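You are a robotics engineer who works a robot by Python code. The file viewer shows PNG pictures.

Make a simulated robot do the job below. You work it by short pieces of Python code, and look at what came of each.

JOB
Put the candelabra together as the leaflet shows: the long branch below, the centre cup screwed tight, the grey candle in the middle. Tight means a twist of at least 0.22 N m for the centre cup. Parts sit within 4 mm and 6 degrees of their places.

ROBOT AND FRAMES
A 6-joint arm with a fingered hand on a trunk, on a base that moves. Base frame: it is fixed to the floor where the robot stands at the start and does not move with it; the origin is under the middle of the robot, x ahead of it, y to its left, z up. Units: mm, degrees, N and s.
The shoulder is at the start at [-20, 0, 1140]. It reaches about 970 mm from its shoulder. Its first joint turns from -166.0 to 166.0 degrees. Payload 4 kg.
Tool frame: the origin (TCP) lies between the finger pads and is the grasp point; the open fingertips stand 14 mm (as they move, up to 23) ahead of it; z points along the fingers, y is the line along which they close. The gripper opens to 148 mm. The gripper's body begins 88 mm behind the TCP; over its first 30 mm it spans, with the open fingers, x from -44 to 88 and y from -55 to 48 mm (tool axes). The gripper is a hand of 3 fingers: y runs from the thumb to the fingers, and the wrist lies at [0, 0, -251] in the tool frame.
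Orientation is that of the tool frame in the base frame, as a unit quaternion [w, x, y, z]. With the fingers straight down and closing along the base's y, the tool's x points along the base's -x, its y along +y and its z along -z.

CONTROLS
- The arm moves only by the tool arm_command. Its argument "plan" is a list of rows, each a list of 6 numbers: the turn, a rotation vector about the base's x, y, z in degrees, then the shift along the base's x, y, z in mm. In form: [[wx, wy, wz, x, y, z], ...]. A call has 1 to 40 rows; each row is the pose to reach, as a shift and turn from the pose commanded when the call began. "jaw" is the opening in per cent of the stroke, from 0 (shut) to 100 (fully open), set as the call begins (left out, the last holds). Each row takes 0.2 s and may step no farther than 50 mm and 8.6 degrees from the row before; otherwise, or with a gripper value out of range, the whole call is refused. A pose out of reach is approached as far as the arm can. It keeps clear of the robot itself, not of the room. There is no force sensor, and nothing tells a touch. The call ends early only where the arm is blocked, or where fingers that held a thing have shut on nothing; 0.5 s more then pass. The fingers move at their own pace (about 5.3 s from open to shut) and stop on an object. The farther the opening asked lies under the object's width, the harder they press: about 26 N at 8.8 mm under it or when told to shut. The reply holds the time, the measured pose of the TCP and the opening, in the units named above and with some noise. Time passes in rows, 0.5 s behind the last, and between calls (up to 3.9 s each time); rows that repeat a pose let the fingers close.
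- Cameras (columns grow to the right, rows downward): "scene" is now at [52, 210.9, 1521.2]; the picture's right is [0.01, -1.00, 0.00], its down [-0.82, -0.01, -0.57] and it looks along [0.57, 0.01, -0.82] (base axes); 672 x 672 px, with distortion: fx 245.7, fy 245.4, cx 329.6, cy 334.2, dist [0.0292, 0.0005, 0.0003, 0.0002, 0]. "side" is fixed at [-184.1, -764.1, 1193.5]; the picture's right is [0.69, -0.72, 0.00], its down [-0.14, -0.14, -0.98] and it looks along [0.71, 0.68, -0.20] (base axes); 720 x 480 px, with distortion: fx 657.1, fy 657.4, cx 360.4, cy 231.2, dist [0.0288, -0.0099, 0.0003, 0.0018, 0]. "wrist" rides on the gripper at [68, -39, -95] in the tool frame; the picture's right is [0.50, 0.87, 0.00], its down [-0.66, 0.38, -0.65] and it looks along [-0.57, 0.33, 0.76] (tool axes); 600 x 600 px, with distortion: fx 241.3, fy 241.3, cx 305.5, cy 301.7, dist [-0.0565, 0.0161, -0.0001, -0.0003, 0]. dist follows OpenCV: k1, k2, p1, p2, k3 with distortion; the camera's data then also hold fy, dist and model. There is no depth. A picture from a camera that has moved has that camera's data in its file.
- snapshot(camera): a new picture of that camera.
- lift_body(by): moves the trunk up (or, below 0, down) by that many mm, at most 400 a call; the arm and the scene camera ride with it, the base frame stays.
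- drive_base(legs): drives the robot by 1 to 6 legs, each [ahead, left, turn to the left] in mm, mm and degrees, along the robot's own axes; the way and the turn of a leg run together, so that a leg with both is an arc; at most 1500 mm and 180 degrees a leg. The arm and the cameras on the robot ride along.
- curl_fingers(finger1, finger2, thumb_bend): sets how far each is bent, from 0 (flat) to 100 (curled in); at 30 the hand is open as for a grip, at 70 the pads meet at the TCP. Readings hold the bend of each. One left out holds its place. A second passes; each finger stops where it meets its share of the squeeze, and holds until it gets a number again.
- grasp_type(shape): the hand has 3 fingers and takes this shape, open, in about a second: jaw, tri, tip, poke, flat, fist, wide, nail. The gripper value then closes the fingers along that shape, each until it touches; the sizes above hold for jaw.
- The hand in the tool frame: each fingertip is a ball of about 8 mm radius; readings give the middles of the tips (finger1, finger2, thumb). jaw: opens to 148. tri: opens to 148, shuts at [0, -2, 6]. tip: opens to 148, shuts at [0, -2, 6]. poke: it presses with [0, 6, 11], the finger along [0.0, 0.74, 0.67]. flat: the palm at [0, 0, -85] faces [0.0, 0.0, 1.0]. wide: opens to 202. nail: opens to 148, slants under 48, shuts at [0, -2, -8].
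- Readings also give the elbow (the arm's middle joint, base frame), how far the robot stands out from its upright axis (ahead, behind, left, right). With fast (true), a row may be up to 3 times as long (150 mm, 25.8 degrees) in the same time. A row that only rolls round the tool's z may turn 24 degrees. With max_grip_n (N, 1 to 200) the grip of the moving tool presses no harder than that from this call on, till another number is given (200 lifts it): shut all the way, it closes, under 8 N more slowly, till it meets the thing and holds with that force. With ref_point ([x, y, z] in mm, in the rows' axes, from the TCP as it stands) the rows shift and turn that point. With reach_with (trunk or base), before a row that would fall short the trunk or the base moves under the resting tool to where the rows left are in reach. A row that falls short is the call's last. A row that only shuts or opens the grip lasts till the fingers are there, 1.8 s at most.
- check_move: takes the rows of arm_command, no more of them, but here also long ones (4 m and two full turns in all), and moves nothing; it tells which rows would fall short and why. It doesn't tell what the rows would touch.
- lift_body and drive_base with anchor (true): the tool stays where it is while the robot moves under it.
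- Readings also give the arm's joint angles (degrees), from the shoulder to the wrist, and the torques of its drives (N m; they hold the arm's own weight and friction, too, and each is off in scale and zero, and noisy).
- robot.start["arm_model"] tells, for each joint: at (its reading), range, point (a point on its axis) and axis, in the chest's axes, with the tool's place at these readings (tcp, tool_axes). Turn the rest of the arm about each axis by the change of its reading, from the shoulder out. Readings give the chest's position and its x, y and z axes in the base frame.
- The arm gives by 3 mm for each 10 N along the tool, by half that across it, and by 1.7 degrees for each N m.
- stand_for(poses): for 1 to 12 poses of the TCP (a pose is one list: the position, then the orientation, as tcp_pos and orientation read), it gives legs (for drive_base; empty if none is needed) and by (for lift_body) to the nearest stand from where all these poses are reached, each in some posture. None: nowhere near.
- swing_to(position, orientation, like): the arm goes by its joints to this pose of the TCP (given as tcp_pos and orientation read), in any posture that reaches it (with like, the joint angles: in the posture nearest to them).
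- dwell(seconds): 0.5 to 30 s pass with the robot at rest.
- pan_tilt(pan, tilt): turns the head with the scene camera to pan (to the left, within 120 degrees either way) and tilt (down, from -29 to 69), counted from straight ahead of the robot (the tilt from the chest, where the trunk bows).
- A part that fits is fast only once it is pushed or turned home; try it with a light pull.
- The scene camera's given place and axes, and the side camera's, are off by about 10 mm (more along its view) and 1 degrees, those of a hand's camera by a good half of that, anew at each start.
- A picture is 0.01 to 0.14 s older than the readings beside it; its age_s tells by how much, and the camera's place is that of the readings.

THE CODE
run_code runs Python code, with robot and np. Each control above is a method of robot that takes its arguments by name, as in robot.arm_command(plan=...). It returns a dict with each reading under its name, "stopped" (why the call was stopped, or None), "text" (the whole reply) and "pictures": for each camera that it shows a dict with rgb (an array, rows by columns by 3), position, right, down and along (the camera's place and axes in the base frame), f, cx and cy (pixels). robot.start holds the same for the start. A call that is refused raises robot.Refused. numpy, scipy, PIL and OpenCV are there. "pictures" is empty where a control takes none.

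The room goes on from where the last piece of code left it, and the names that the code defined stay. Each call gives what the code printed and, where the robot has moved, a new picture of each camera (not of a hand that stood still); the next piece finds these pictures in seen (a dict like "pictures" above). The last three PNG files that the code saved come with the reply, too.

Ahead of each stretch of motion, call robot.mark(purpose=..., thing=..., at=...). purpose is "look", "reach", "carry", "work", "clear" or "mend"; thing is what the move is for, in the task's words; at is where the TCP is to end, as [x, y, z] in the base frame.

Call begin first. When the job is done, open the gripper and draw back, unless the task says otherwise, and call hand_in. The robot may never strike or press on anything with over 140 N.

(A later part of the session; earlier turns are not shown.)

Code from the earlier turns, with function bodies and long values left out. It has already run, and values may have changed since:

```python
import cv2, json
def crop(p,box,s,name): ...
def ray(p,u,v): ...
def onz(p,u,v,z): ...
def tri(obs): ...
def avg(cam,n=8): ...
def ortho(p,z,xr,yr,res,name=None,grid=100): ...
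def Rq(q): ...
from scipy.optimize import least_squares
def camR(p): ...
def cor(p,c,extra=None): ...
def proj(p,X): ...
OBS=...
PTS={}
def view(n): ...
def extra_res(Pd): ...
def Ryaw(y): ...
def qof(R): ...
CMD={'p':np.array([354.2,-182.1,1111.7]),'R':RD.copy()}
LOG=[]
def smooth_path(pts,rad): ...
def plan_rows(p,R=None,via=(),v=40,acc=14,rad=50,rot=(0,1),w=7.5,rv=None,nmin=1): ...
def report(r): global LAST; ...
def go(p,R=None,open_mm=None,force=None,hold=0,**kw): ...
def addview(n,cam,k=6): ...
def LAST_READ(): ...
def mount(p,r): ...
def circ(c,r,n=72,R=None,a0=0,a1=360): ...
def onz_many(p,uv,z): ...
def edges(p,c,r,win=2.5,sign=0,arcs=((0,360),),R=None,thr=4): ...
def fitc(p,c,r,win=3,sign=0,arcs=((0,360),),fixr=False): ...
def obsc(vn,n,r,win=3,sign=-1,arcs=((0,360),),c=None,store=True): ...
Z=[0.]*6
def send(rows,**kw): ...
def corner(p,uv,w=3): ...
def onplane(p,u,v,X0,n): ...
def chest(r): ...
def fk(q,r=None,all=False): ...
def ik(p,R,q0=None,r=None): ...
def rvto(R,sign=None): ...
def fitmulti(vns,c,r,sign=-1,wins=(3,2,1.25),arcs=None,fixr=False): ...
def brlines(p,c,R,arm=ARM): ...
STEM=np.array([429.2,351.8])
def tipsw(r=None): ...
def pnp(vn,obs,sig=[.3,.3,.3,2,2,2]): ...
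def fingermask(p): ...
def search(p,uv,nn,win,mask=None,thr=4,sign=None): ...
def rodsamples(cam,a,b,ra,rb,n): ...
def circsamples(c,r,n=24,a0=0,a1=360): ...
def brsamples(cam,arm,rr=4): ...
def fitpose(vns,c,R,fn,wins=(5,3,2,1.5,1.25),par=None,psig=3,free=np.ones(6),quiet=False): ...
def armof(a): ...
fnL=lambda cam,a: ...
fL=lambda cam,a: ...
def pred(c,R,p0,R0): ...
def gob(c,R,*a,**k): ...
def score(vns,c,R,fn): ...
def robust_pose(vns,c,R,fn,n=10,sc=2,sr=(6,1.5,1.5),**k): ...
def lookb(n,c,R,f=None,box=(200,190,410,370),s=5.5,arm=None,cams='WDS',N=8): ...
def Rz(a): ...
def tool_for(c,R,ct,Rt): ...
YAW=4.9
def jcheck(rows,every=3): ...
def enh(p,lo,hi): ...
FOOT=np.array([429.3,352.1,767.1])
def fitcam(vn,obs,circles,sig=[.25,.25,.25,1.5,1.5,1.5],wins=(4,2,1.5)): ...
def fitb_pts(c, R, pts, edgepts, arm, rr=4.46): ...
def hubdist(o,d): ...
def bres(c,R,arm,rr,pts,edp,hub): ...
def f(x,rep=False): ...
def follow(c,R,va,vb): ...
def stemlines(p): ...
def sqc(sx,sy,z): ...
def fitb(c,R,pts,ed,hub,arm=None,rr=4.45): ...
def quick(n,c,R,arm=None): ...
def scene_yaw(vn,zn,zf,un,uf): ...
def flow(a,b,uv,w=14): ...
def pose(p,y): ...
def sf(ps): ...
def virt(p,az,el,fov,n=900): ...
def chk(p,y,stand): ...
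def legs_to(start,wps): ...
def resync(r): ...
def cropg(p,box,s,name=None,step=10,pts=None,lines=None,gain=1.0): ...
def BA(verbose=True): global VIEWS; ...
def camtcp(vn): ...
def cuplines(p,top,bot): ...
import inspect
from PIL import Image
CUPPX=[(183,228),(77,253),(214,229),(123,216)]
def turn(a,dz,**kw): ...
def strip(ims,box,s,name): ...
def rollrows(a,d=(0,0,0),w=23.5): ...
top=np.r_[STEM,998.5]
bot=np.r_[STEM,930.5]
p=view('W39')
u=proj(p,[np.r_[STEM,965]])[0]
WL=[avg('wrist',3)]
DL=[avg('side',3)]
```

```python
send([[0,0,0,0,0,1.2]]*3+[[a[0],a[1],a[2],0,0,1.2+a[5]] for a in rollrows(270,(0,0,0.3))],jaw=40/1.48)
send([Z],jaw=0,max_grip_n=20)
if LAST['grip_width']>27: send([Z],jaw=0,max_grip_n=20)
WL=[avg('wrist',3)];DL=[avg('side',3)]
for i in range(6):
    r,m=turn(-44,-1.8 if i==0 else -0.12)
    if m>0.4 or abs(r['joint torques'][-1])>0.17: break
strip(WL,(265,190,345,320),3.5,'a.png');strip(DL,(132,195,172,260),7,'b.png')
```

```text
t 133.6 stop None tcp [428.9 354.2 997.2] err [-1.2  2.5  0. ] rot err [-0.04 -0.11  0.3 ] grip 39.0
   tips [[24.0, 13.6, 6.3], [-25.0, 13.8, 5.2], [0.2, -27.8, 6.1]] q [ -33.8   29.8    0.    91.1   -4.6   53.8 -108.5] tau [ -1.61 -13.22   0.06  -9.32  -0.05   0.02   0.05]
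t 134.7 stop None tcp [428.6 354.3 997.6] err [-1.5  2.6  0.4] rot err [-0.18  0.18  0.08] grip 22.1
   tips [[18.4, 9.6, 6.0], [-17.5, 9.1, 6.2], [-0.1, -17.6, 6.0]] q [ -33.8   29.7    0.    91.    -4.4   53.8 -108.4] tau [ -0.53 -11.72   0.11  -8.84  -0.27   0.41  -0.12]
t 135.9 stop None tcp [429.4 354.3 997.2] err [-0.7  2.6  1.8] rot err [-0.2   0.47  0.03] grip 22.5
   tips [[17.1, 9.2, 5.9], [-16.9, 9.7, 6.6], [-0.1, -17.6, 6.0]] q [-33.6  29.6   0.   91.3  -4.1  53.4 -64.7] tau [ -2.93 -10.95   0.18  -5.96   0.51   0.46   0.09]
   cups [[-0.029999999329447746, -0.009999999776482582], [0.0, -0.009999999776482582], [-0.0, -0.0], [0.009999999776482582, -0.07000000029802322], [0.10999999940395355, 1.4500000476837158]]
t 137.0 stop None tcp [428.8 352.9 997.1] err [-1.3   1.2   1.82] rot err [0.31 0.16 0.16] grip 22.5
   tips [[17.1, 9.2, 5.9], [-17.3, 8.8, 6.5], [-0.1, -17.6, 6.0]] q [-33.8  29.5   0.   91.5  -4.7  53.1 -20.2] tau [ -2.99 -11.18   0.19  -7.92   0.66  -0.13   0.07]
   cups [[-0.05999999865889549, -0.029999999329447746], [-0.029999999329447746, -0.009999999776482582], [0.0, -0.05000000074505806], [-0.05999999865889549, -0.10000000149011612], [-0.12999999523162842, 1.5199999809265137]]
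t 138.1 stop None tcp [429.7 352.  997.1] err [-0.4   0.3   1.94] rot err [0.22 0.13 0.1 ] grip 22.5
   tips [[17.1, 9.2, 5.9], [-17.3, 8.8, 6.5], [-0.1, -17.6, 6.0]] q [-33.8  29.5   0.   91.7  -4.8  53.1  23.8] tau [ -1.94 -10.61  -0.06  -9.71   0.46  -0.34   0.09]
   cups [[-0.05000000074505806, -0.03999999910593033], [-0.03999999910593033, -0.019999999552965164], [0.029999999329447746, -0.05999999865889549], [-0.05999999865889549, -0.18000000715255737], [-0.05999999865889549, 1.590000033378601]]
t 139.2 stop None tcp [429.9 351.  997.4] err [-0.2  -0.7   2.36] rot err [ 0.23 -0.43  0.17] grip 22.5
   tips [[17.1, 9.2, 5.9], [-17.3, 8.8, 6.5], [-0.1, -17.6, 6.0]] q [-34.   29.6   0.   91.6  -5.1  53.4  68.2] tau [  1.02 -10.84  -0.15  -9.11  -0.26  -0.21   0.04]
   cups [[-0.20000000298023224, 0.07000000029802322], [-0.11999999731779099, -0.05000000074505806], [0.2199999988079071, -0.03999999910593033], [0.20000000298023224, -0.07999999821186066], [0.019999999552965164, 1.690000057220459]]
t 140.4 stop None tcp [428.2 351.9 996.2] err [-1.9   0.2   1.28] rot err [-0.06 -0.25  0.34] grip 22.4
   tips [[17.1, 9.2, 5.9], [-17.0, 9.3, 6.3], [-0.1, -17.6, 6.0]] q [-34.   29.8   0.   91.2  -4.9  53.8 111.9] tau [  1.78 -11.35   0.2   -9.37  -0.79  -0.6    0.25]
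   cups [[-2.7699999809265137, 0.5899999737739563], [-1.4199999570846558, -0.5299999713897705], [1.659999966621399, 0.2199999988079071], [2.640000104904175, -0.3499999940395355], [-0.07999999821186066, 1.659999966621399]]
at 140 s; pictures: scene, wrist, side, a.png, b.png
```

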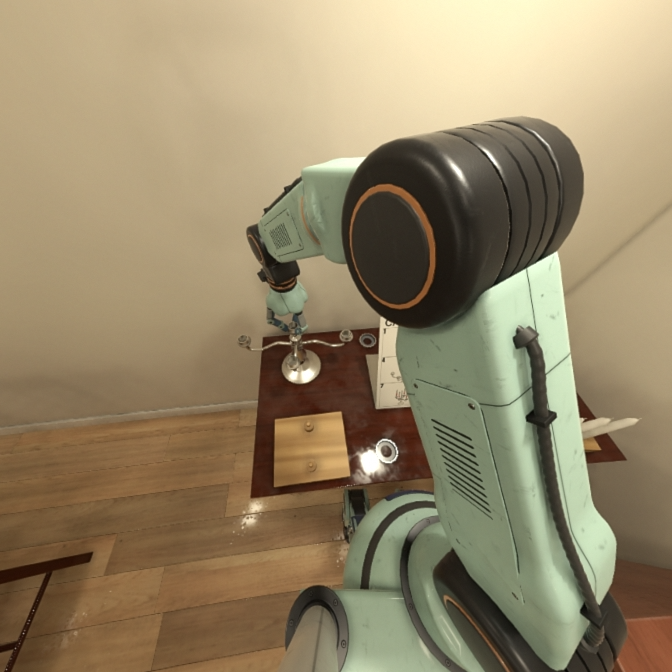

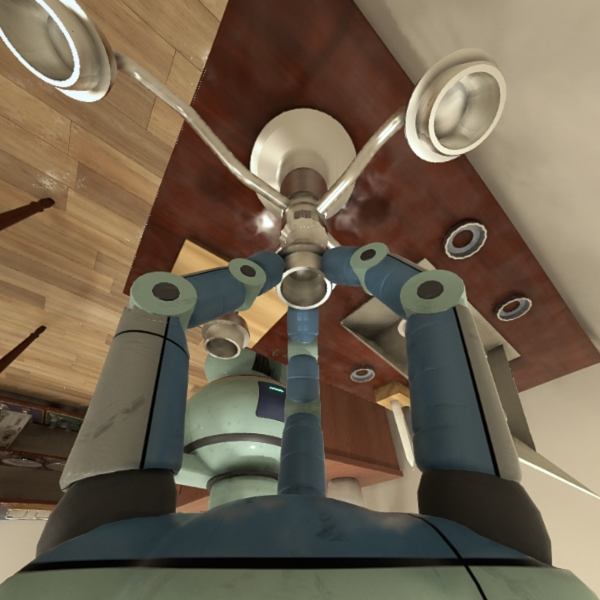

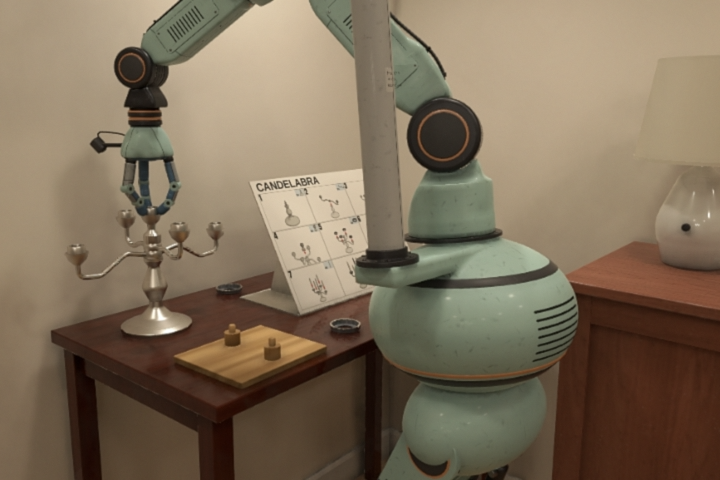

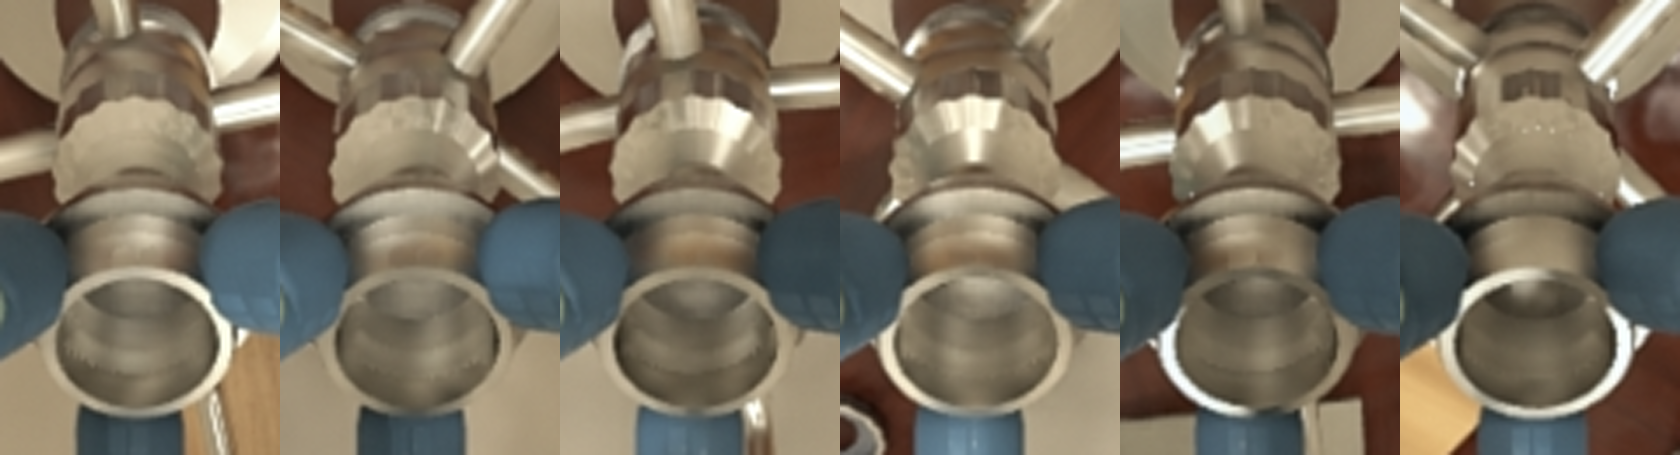

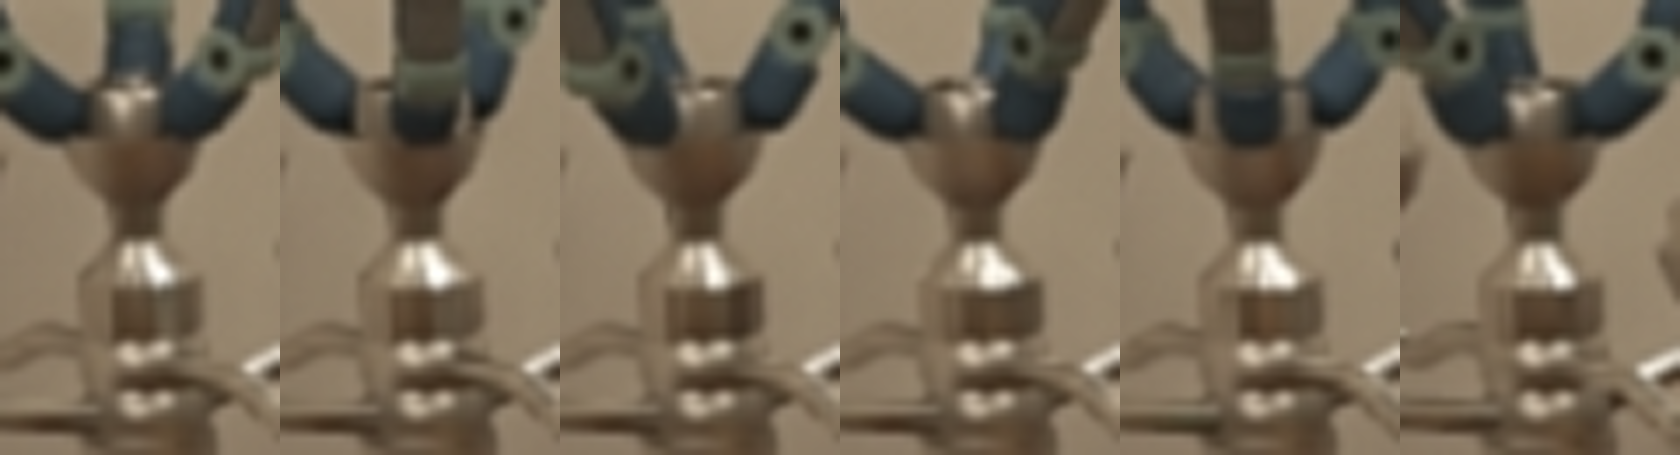

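```python
def tstep(rows,**kw):
    r=send(rows,**kw);d=avg('side',4);w=avg('wrist',6);WL.append(w);DL.append(d)
    f=flow(view('D38'),d,CUPPX+[(152,230)],w=7);print('   cups',np.round(f.astype(float),2).tolist());return r
WL=[avg('wrist',6)];DL=[avg('side',4)]
tstep([[0,0,0,0,0,-2.5],[0,0,-1,0,0,-4],[0,0,-5,0,0,-4],[0,0,-9,0,0,-4],[0,0,-12,0,0,-4]],jaw=0,max_grip_n=24)
strip(WL,(240,100,370,320),5,'a.png')
```

```text
t 141.7 stop None tcp [428.2 351.9 996. ] err [-1.9   0.2   5.08] rot err [-0.08 -0.41  0.65] grip 22.6
   tips [[17.1, 9.2, 5.9], [-17.0, 9.3, 6.3], [-0.1, -17.6, 6.0]] q [-33.9  29.9   0.   91.2  -4.9  53.7 123.6] tau [ 3.62 -7.77 -0.04 -5.08 -0.9  -0.58  0.4 ]
   cups [[-3.87, 0.75], [-2.29, -0.68], [2.54, 0.36], [3.6, -0.58], [-0.11, 1.64]]
at 142 s; pictures: scene, wrist, side, a.png
```

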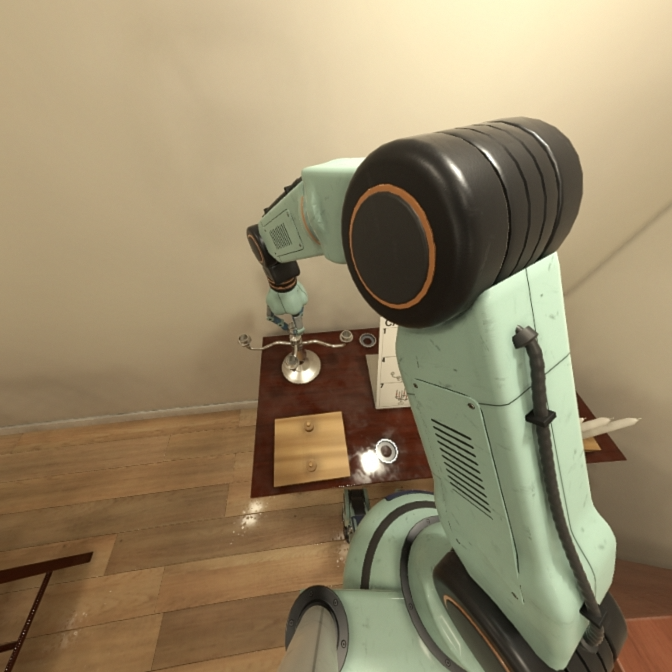

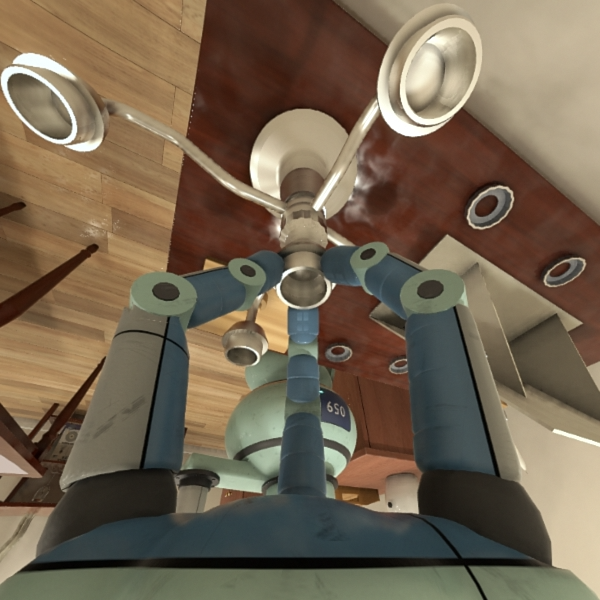

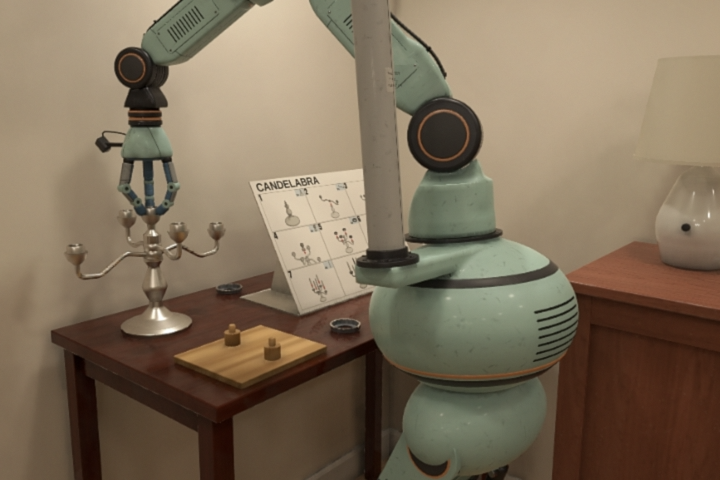

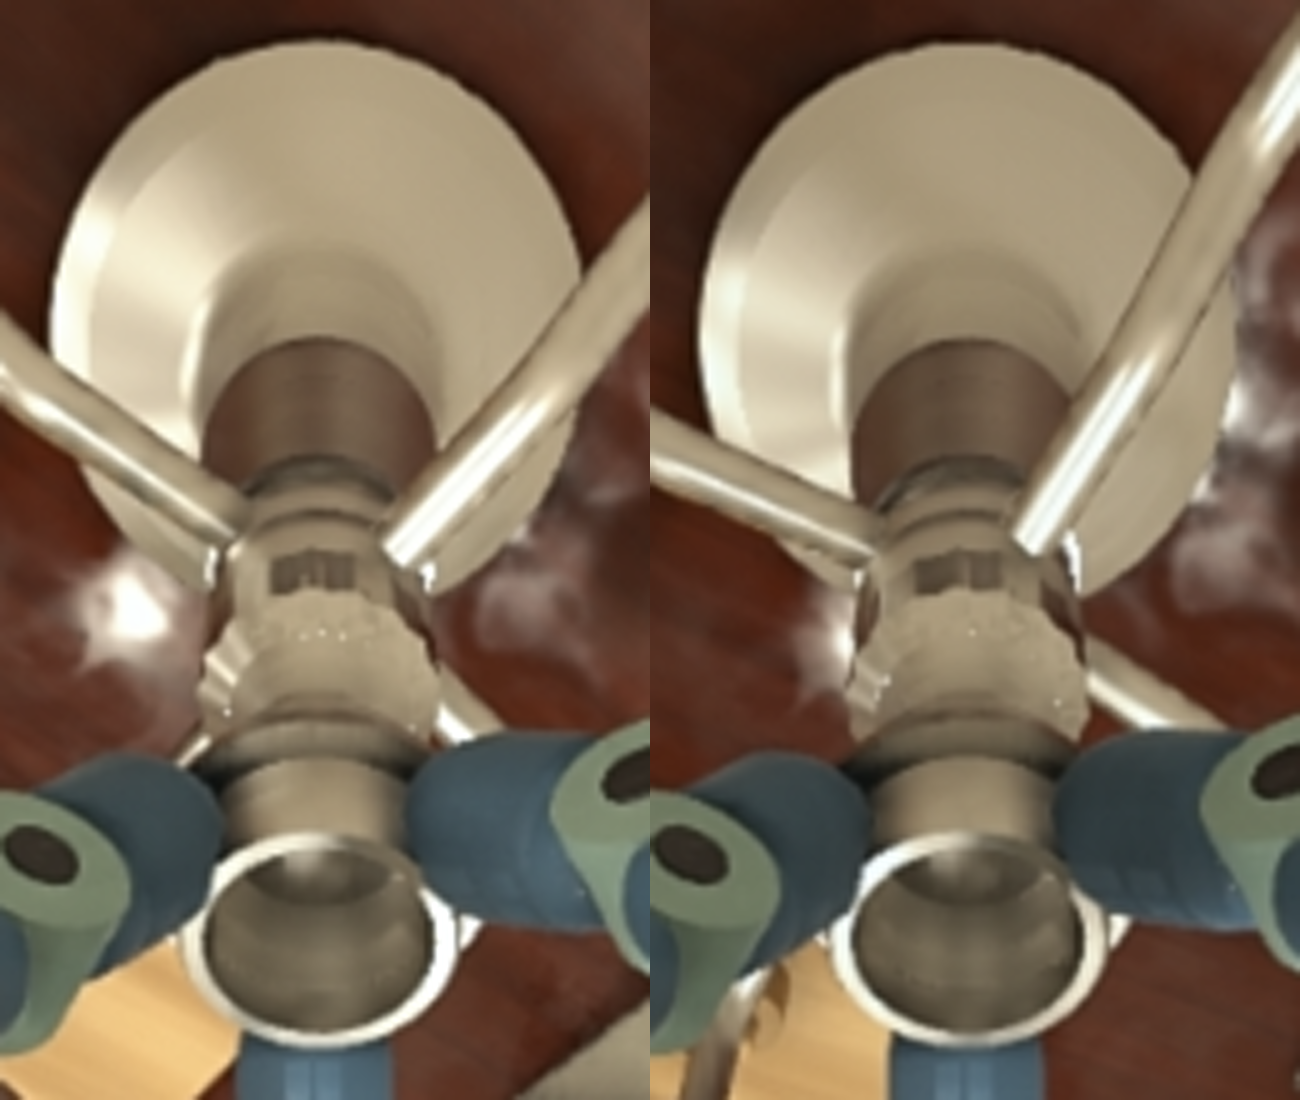

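```python
r=robot.dwell(seconds=0.5);report(r)
pD=view('D38')
def cupsat(yl,ys):
    e=lambda a:np.array([np.cos(np.radians(a)),np.sin(np.radians(a))])
    return np.array([np.r_[STEM+95*e(ys-90),968],np.r_[STEM-145*e(yl),936],np.r_[STEM+145*e(yl),936],np.r_[STEM+95*e(ys+90),968]])
def branchturn(d,ref=None):
    f=flow(pD if ref is None else ref,d,CUPPX,w=9)
    s=least_squares(lambda x:(proj(pD,cupsat(YAW+x[0],YAW+x[1]))-proj(pD,cupsat(YAW,YAW))-f).ravel(),[0.,0.],diff_step=None);return s.x.round(2),s.fun.round(2)
dn=avg('side',16)
print(branchturn(DL[0]),branchturn(DL[1]),branchturn(dn))
print([ (l[2]['time_s'],l[2]['joint torques'][-1]) for l in LOG[-45:]])
ref=np.mean([view(n)['rgb'].astype(float) for n in ('D34','D35','D36','D37','D38','D39')],0)
def hp(a):
    g=a.mean(2).astype(np.float32);return g-cv2.GaussianBlur(g,(0,0),1.5)
box=(115,255,200,345)
A=ref[box[1]:box[3],box[0]:box[2]];B=dn['rgb'].astype(float)[box[1]:box[3],box[0]:box[2]]
o=np.concatenate([hp(A)*12+128,hp(B)*12+128,(hp(B)-hp(A))*30+128],1)
Image.fromarray(cv2.resize(np.clip(o,0,255).astype(np.uint8),None,fx=7,fy=7,interpolation=cv2.INTER_CUBIC)).save('a.png')
```

```text
t 142.2 stop None tcp [428.2 351.9 996. ] err [-1.9   0.2   5.08] rot err [-0.08 -0.24  0.49] grip 22.6
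   tips [[17.1, 9.2, 5.9], [-17.0, 9.3, 6.3], [-0.1, -17.6, 6.0]] q [-33.9  29.9   0.   91.1  -4.9  53.7 123.7] tau [ 3.31 -7.43  0.15 -5.08 -0.96 -0.46  0.4 ]
(array([-1.96, -3.62]), array([ 0.03, -0.12, -0.03,  0.07, -0.01,  0.04,  0.06,  0.04])) (array([-3.15, -4.65]), array([ 0.27, -0.14, -0.05, -0.01, -0.06,  0.07,  0.26, -0.33])) (array([-3.14, -4.64]), array([ 0.27, -0.16, -0.03, -0.  , -0.04,  0.03,  0.26, -0.36]))
[(58.2, 0.0), (59.7, 0.08), (64.4, 0.04), (66.4, -0.02), (67.9, -0.04), (69.0, -0.03), (71.7, 0.09), (78.9, 0.01), (80.4, -0.02), (85.2, 0.08), (87.5, 0.02), (89.4, -0.08), (90.9, 0.08), (96.2, -0.06), (97.3, 0.02), (98.4, -0.07), (99.1, 0.05), (100.9, 0.05), (102.4, 0.0), (103.8, 0.06), (105.2, 0.02), (109.6, 0.02), (111.1, 0.01), (112.6, 0.08), (114.0, 0.01), (115.3, -0.02), (116.6, 0.03), (117.9, -0.01), (121.7, 0.06), (123.2, -0.06), (124.4, 0.05), (125.5, 0.03), (126.7, 0.1), (127.9, 0.05), (129.0, 0.08), (130.1, 0.07), (133.6, 0.05), (134.7, -0.12), (135.9, 0.09), (137.0, 0.07), (138.1, 0.09), (139.2, 0.04), (140.4, 0.25), (141.7, 0.4), (142.2, 0.4)]
at 142 s; pictures: scene, wrist, side, a.png
```

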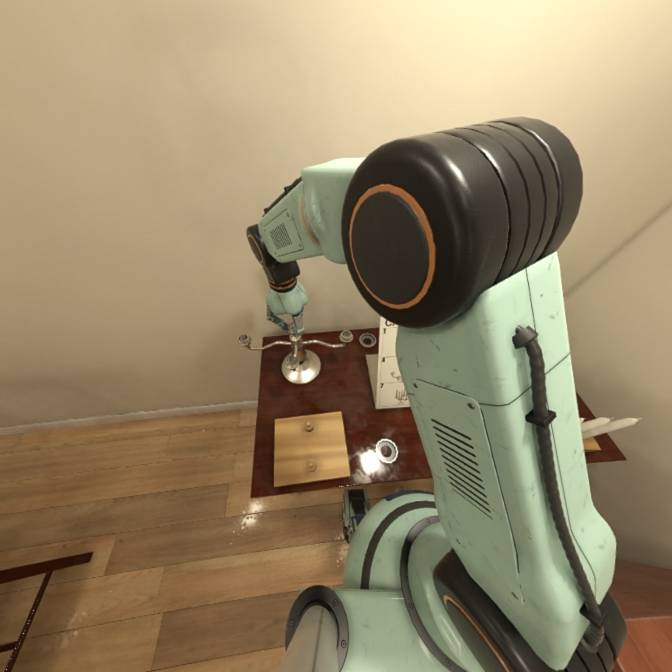

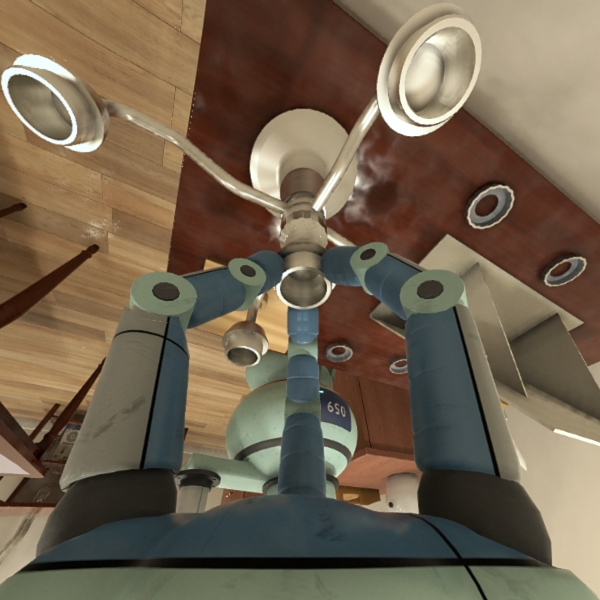

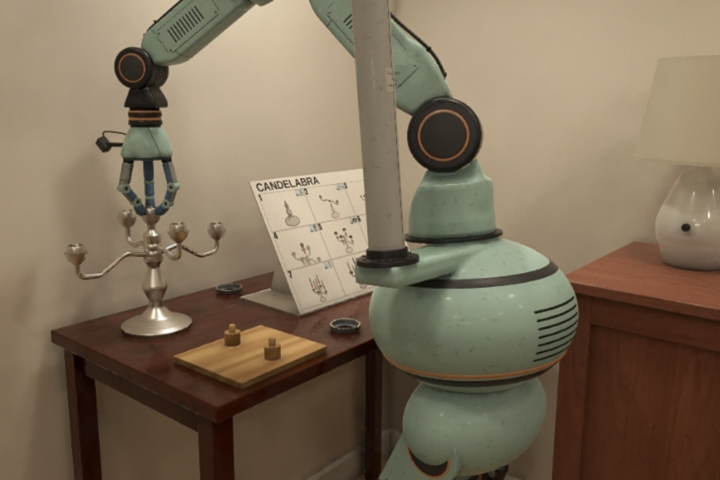

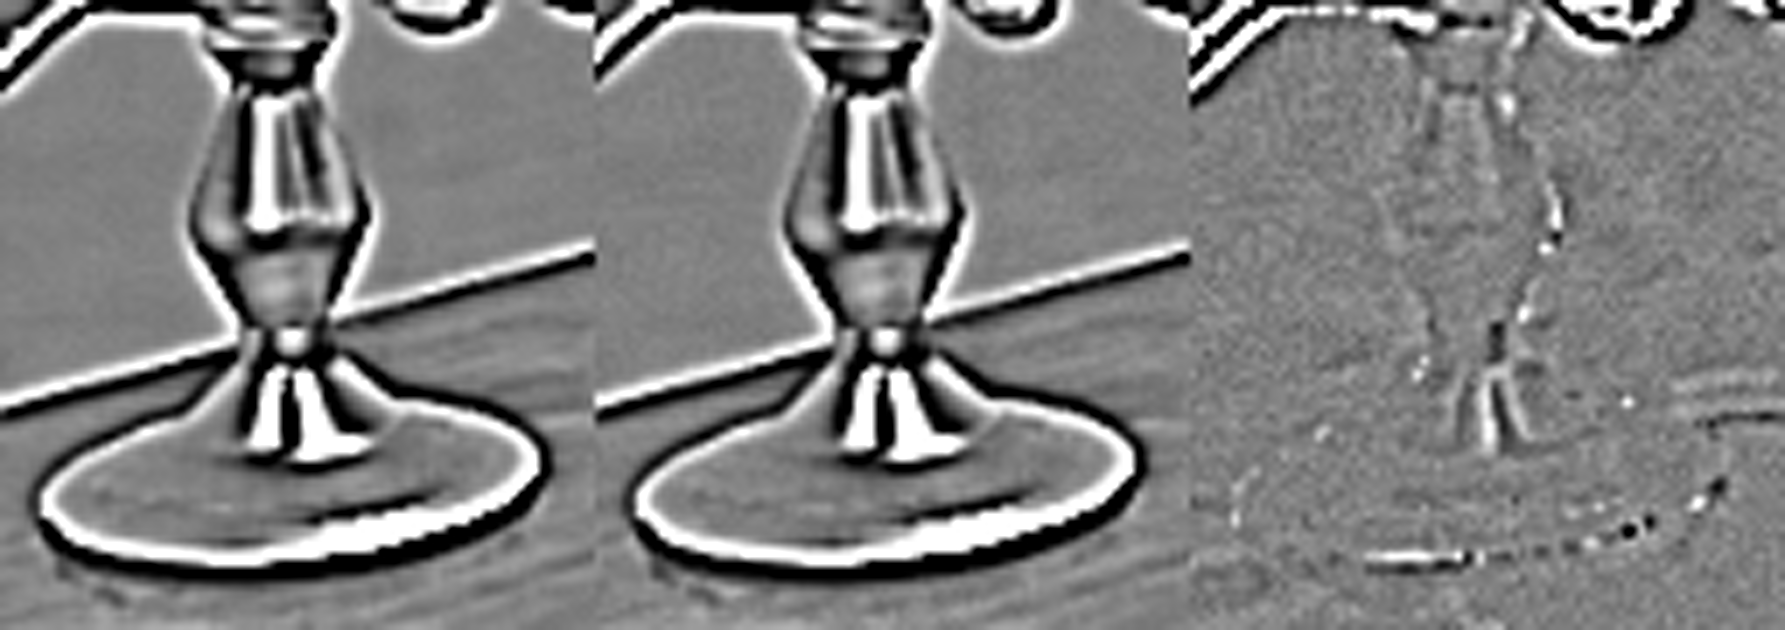

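```python
tstep([[0,0,-2.5,0,0,-.5],[0,0,-5,0,0,-.5],[0,0,-7,0,0,-.5]])
print(branchturn(DL[-1]))
strip(WL[-2:],(240,170,370,320),6,'a.png')
```

```text
t 143.1 stop None tcp [428. 352. 996.] err [-2.1   0.3   5.58] rot err [ 0.07 -0.25  0.51] grip 22.6
   tips [[17.1, 9.2, 5.9], [-17.0, 9.3, 6.3], [-0.1, -17.6, 6.0]] q [-34.   29.9   0.   91.1  -4.9  53.7 130.7] tau [ 3.73 -8.17  0.17 -5.19 -0.83 -0.54  0.57]
   cups [[-3.96, 0.77], [-2.3, -0.7], [2.66, 0.37], [3.78, -0.66], [-0.03, 1.73]]
(array([-3.24, -4.71]), array([ 0.28, -0.13, -0.1 , -0.03, -0.13,  0.1 ,  0.26, -0.37]))
at 143 s; pictures: scene, wrist, side, a.png
```

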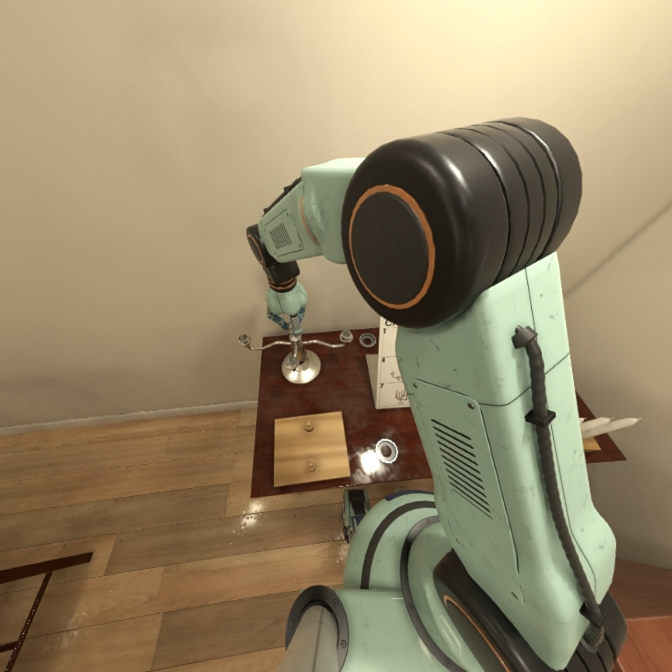

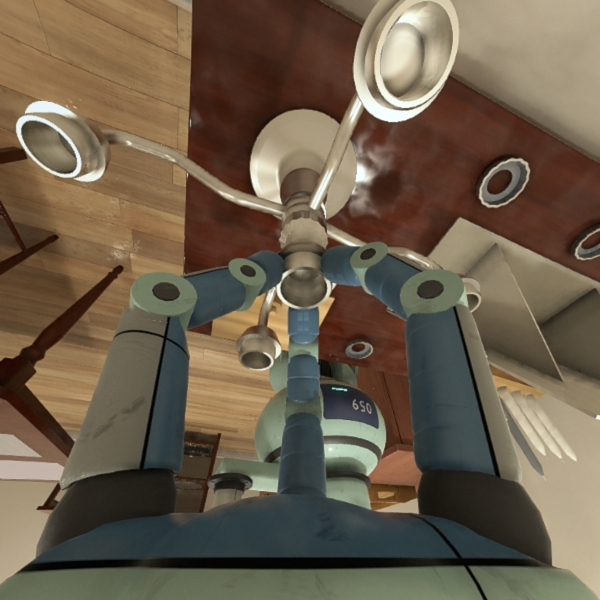

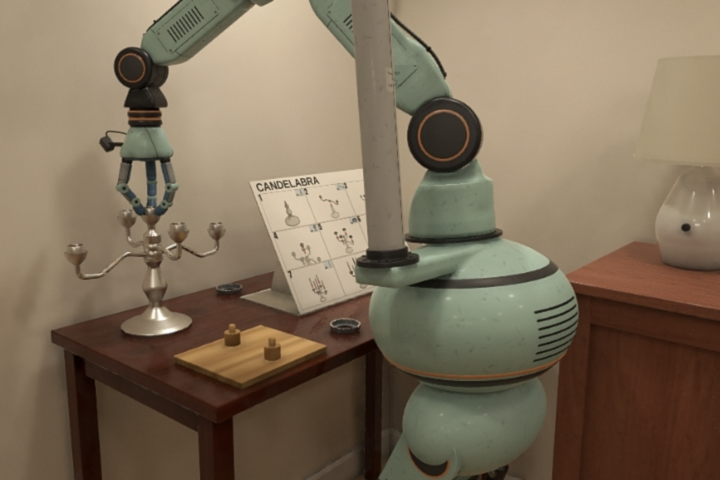

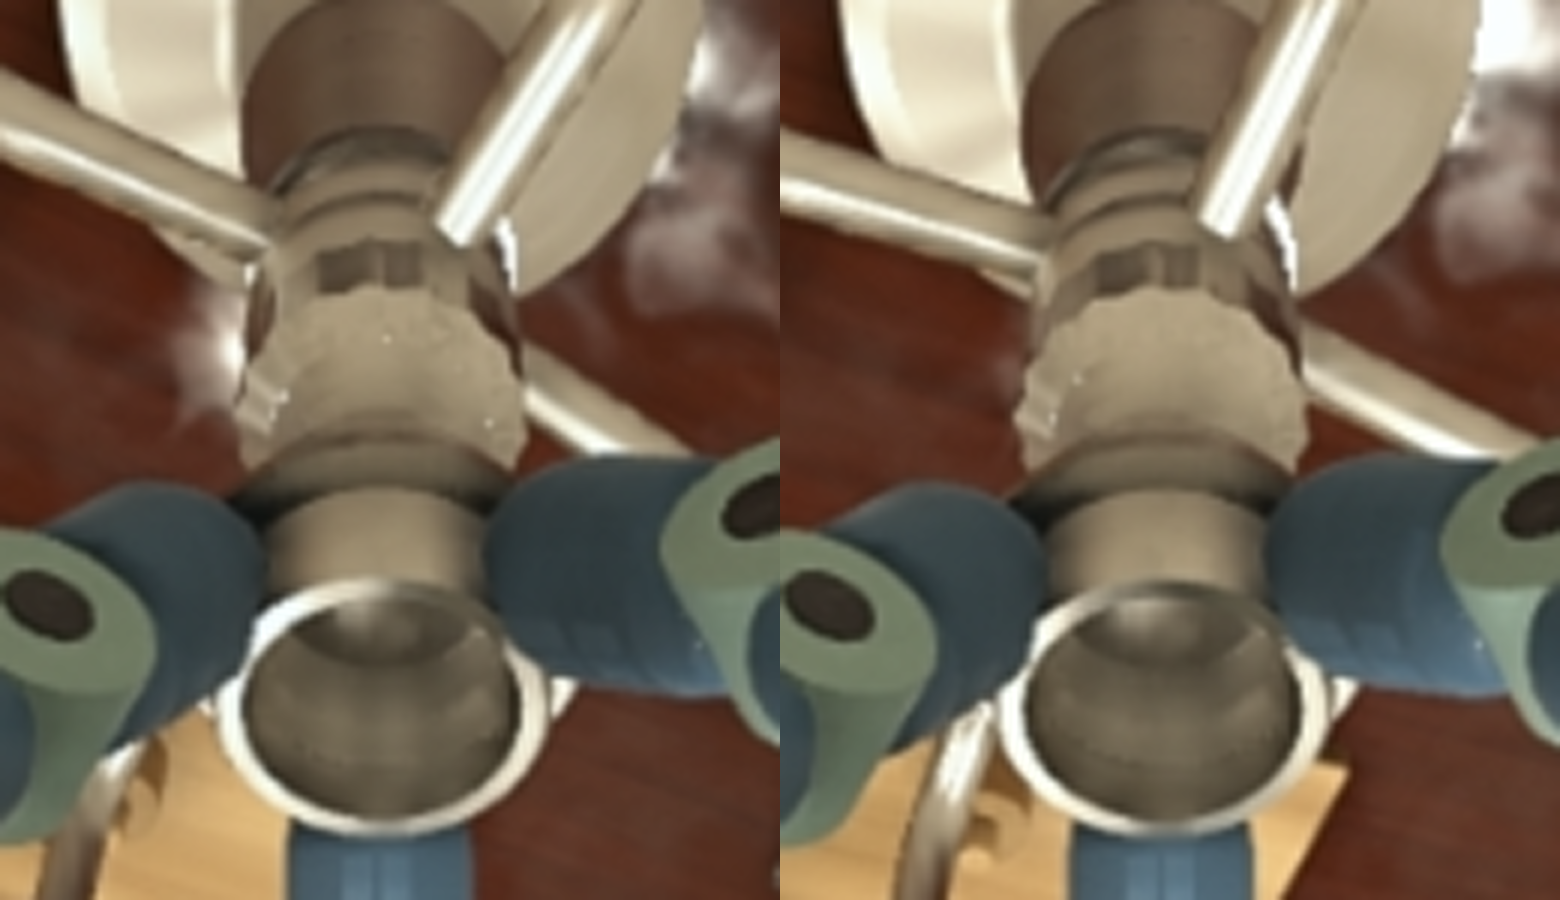

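```python
addview('W40','wrist',10);addview('D40','side',12);addview('S40','scene',10)
fitcam('W40',{},[(FOOT,65.8,0,360)])
for k,v in PTS.items():print(k,np.round(v,1),list(OBS.get(k,{}).keys()))
p=view('D40')
cropg(p,(320,305,370,345),18,'a.png',step=10,gain=1.5)
cropg(view('W40'),(420,130,600,400),4,'b.png',step=20)
print(robot.start['arm_model'])
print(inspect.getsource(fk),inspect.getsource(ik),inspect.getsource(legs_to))
```

```text
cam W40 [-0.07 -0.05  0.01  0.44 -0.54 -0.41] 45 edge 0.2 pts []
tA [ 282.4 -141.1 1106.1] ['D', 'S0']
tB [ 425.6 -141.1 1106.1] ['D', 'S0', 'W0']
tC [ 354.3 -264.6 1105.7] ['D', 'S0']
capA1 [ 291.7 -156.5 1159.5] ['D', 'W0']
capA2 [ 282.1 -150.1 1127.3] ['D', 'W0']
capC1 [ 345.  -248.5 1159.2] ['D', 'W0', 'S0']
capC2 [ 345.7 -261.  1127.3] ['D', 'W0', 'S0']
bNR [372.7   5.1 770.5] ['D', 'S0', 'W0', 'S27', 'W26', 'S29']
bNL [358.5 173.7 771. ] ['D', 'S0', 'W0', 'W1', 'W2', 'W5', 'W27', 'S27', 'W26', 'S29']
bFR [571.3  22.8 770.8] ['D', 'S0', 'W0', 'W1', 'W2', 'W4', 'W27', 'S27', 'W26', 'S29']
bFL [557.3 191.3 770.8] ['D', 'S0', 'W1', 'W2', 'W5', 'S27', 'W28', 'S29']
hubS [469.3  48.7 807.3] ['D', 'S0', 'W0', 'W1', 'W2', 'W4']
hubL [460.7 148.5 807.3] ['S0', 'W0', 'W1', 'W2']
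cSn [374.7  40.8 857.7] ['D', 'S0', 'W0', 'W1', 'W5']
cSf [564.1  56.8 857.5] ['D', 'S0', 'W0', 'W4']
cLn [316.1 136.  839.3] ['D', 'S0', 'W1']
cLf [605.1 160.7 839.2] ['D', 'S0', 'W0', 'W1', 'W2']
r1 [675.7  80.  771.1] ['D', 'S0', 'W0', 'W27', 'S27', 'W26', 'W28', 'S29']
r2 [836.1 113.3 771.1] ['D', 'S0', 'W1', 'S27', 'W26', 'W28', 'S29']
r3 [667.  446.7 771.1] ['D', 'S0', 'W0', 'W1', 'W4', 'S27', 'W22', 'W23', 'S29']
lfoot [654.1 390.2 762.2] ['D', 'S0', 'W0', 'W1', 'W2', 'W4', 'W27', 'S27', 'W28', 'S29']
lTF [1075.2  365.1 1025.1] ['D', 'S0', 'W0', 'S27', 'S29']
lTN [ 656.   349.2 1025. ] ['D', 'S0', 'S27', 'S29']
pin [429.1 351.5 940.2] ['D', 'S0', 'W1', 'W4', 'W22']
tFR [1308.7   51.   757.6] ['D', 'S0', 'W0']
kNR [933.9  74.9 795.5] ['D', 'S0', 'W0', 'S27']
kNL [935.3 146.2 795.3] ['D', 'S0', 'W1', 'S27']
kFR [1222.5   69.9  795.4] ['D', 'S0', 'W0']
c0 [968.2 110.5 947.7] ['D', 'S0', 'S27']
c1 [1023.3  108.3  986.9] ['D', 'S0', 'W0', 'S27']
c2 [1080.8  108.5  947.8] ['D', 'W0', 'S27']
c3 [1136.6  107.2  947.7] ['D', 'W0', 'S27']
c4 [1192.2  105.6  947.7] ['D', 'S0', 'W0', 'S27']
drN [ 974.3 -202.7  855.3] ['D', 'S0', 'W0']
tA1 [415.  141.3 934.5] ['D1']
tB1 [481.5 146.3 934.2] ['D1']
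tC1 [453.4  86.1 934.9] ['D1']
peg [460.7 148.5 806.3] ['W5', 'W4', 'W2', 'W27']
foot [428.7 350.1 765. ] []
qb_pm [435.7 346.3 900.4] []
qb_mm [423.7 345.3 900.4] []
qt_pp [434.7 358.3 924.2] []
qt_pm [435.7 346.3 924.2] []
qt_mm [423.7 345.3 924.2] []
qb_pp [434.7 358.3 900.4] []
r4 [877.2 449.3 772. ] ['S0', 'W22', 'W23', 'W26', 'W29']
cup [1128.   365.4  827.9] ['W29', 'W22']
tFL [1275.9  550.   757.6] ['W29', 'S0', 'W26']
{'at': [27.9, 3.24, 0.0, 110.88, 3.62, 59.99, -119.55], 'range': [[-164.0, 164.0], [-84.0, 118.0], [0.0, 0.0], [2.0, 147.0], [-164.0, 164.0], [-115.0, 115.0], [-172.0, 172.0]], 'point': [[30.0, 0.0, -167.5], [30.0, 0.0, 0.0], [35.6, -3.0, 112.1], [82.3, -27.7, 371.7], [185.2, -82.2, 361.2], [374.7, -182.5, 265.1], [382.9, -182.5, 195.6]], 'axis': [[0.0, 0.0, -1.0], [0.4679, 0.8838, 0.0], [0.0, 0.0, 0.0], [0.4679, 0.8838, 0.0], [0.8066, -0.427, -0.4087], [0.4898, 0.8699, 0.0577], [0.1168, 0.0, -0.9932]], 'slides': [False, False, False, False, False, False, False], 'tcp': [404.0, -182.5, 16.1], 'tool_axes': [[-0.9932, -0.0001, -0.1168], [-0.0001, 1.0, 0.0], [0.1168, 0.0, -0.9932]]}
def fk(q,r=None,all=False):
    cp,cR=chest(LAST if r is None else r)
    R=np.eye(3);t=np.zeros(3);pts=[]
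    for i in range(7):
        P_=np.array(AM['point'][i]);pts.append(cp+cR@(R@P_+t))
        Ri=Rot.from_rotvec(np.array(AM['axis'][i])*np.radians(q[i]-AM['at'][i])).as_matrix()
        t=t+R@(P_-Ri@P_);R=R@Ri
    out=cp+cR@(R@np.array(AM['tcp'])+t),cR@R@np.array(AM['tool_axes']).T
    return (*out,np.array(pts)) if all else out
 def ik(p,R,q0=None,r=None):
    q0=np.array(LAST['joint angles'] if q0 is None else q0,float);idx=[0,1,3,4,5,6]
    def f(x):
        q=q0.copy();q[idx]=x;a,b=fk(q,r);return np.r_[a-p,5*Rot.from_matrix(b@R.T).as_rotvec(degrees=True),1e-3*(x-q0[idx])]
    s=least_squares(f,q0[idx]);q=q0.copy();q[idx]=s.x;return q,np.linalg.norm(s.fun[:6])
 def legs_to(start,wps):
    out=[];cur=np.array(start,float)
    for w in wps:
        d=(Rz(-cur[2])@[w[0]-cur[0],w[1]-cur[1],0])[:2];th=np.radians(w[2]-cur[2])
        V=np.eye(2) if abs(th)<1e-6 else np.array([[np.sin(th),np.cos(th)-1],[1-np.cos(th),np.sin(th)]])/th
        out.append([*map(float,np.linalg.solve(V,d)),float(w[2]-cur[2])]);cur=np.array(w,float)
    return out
at 143 s; pictures: a.png, b.png
```

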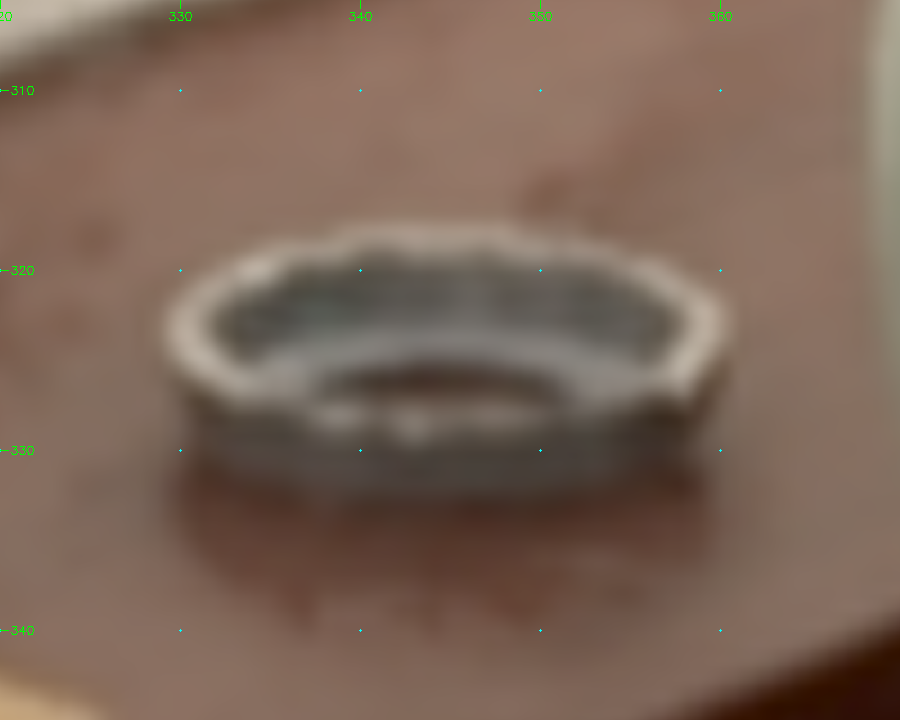

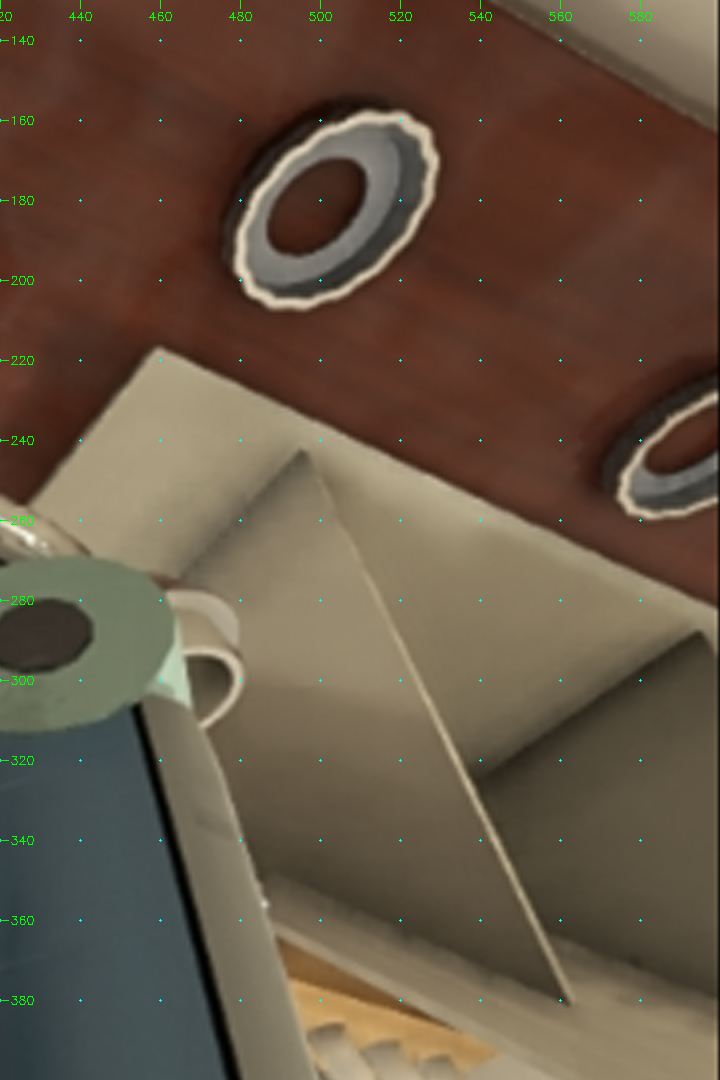

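```python
p=view('W40')
print('lfoot',onz(p,459,216.5,762),'rib1',onz(p,495.5,242,762),'rib2',onz(p,595,288,762),'plate edge',onz(p,598,281,762))
print('back edge',onz(p,545,131,760),onz(p,598,162,760))
for z in (900,930,960,990):print(z,onz(p,563,381,z))
c,r_,e,E=fitc(p,PTS['r3'],30.2,3,-1);print(c,r_,e)
for z in (761,762,763,764):
    c,r_,e,E=fitc(p,np.r_[PTS['r3'][:2],z],15.5,3,1);print(c,r_,e)
q=np.array(LAST['joint angles']);t,R_,J=fk(q,all=True);print(J.round(),t)
pd=view('D40')
def sph(p,c,r):
    d=c-p['position'];d/=np.linalg.norm(d);a=np.cross(d,[0,0,1]);a/=np.linalg.norm(a);b=np.cross(d,a);t=np.linspace(0,2*np.pi,40)
    return proj(p,c+r*(np.outer(np.cos(t),a)+np.outer(np.sin(t),b)))
L=[sph(pd,J[5]+(J[4]-J[5])*s,r_) for s,r_ in ((0,50),(.25,50),(.5,50),(.75,50),(1,55))]+[proj(pd,J[[1,3,4,5,6]])]
L+=[proj(pd,circ(t+[0,0,h],48)) for h in (88,130,170)]
cropg(pd,(70,0,330,240),4,'a.png',step=20,lines=L)
ps=view('S40')
L=[sph(ps,J[5]+(J[4]-J[5])*s,r_) for s,r_ in ((0,50),(.25,50),(.5,50),(.75,50),(1,55))]
cropg(ps,(200,110,440,400),3.5,'b.png',step=20,lines=L)
```

```text
lfoot [654.36 390.06 762.  ] rib1 [738.9  383.77 762.  ] rib2 [994.95 394.86 762.  ] plate edge [981.4 406.4 762. ]
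back edge [670.84 508.72 760.  ] [765.38 514.87 760.  ]
900 [920.4  272.81 900.  ]
930 [838.82 296.17 930.  ]
960 [757.24 319.53 960.  ]
990 [675.67 342.88 990.  ]
[667.72 447.02 771.15] 29.76456546065552 0.23847283633128313
[668.65 447.1  761.  ] 15.290417294510402 0.11010612238115947
[667.84 447.02 762.  ] 15.243944585683929 0.10967283151498464
[667.03 446.95 763.  ] 15.19774939006677 0.10942670651174602
[666.21 446.87 764.  ] 15.151356331787088 0.10903010781417599
[[ 705. -139.  974.]
 [ 706. -120. 1140.]
 [ 677.  -61. 1232.]
 [ 593.  101. 1423.]
 [ 533.  195. 1388.]
 [ 427.  352. 1248.]
 [ 427.  352. 1178.]] [428.28 352.08 997.3 ]
at 143 s; pictures: a.png, b.png
```

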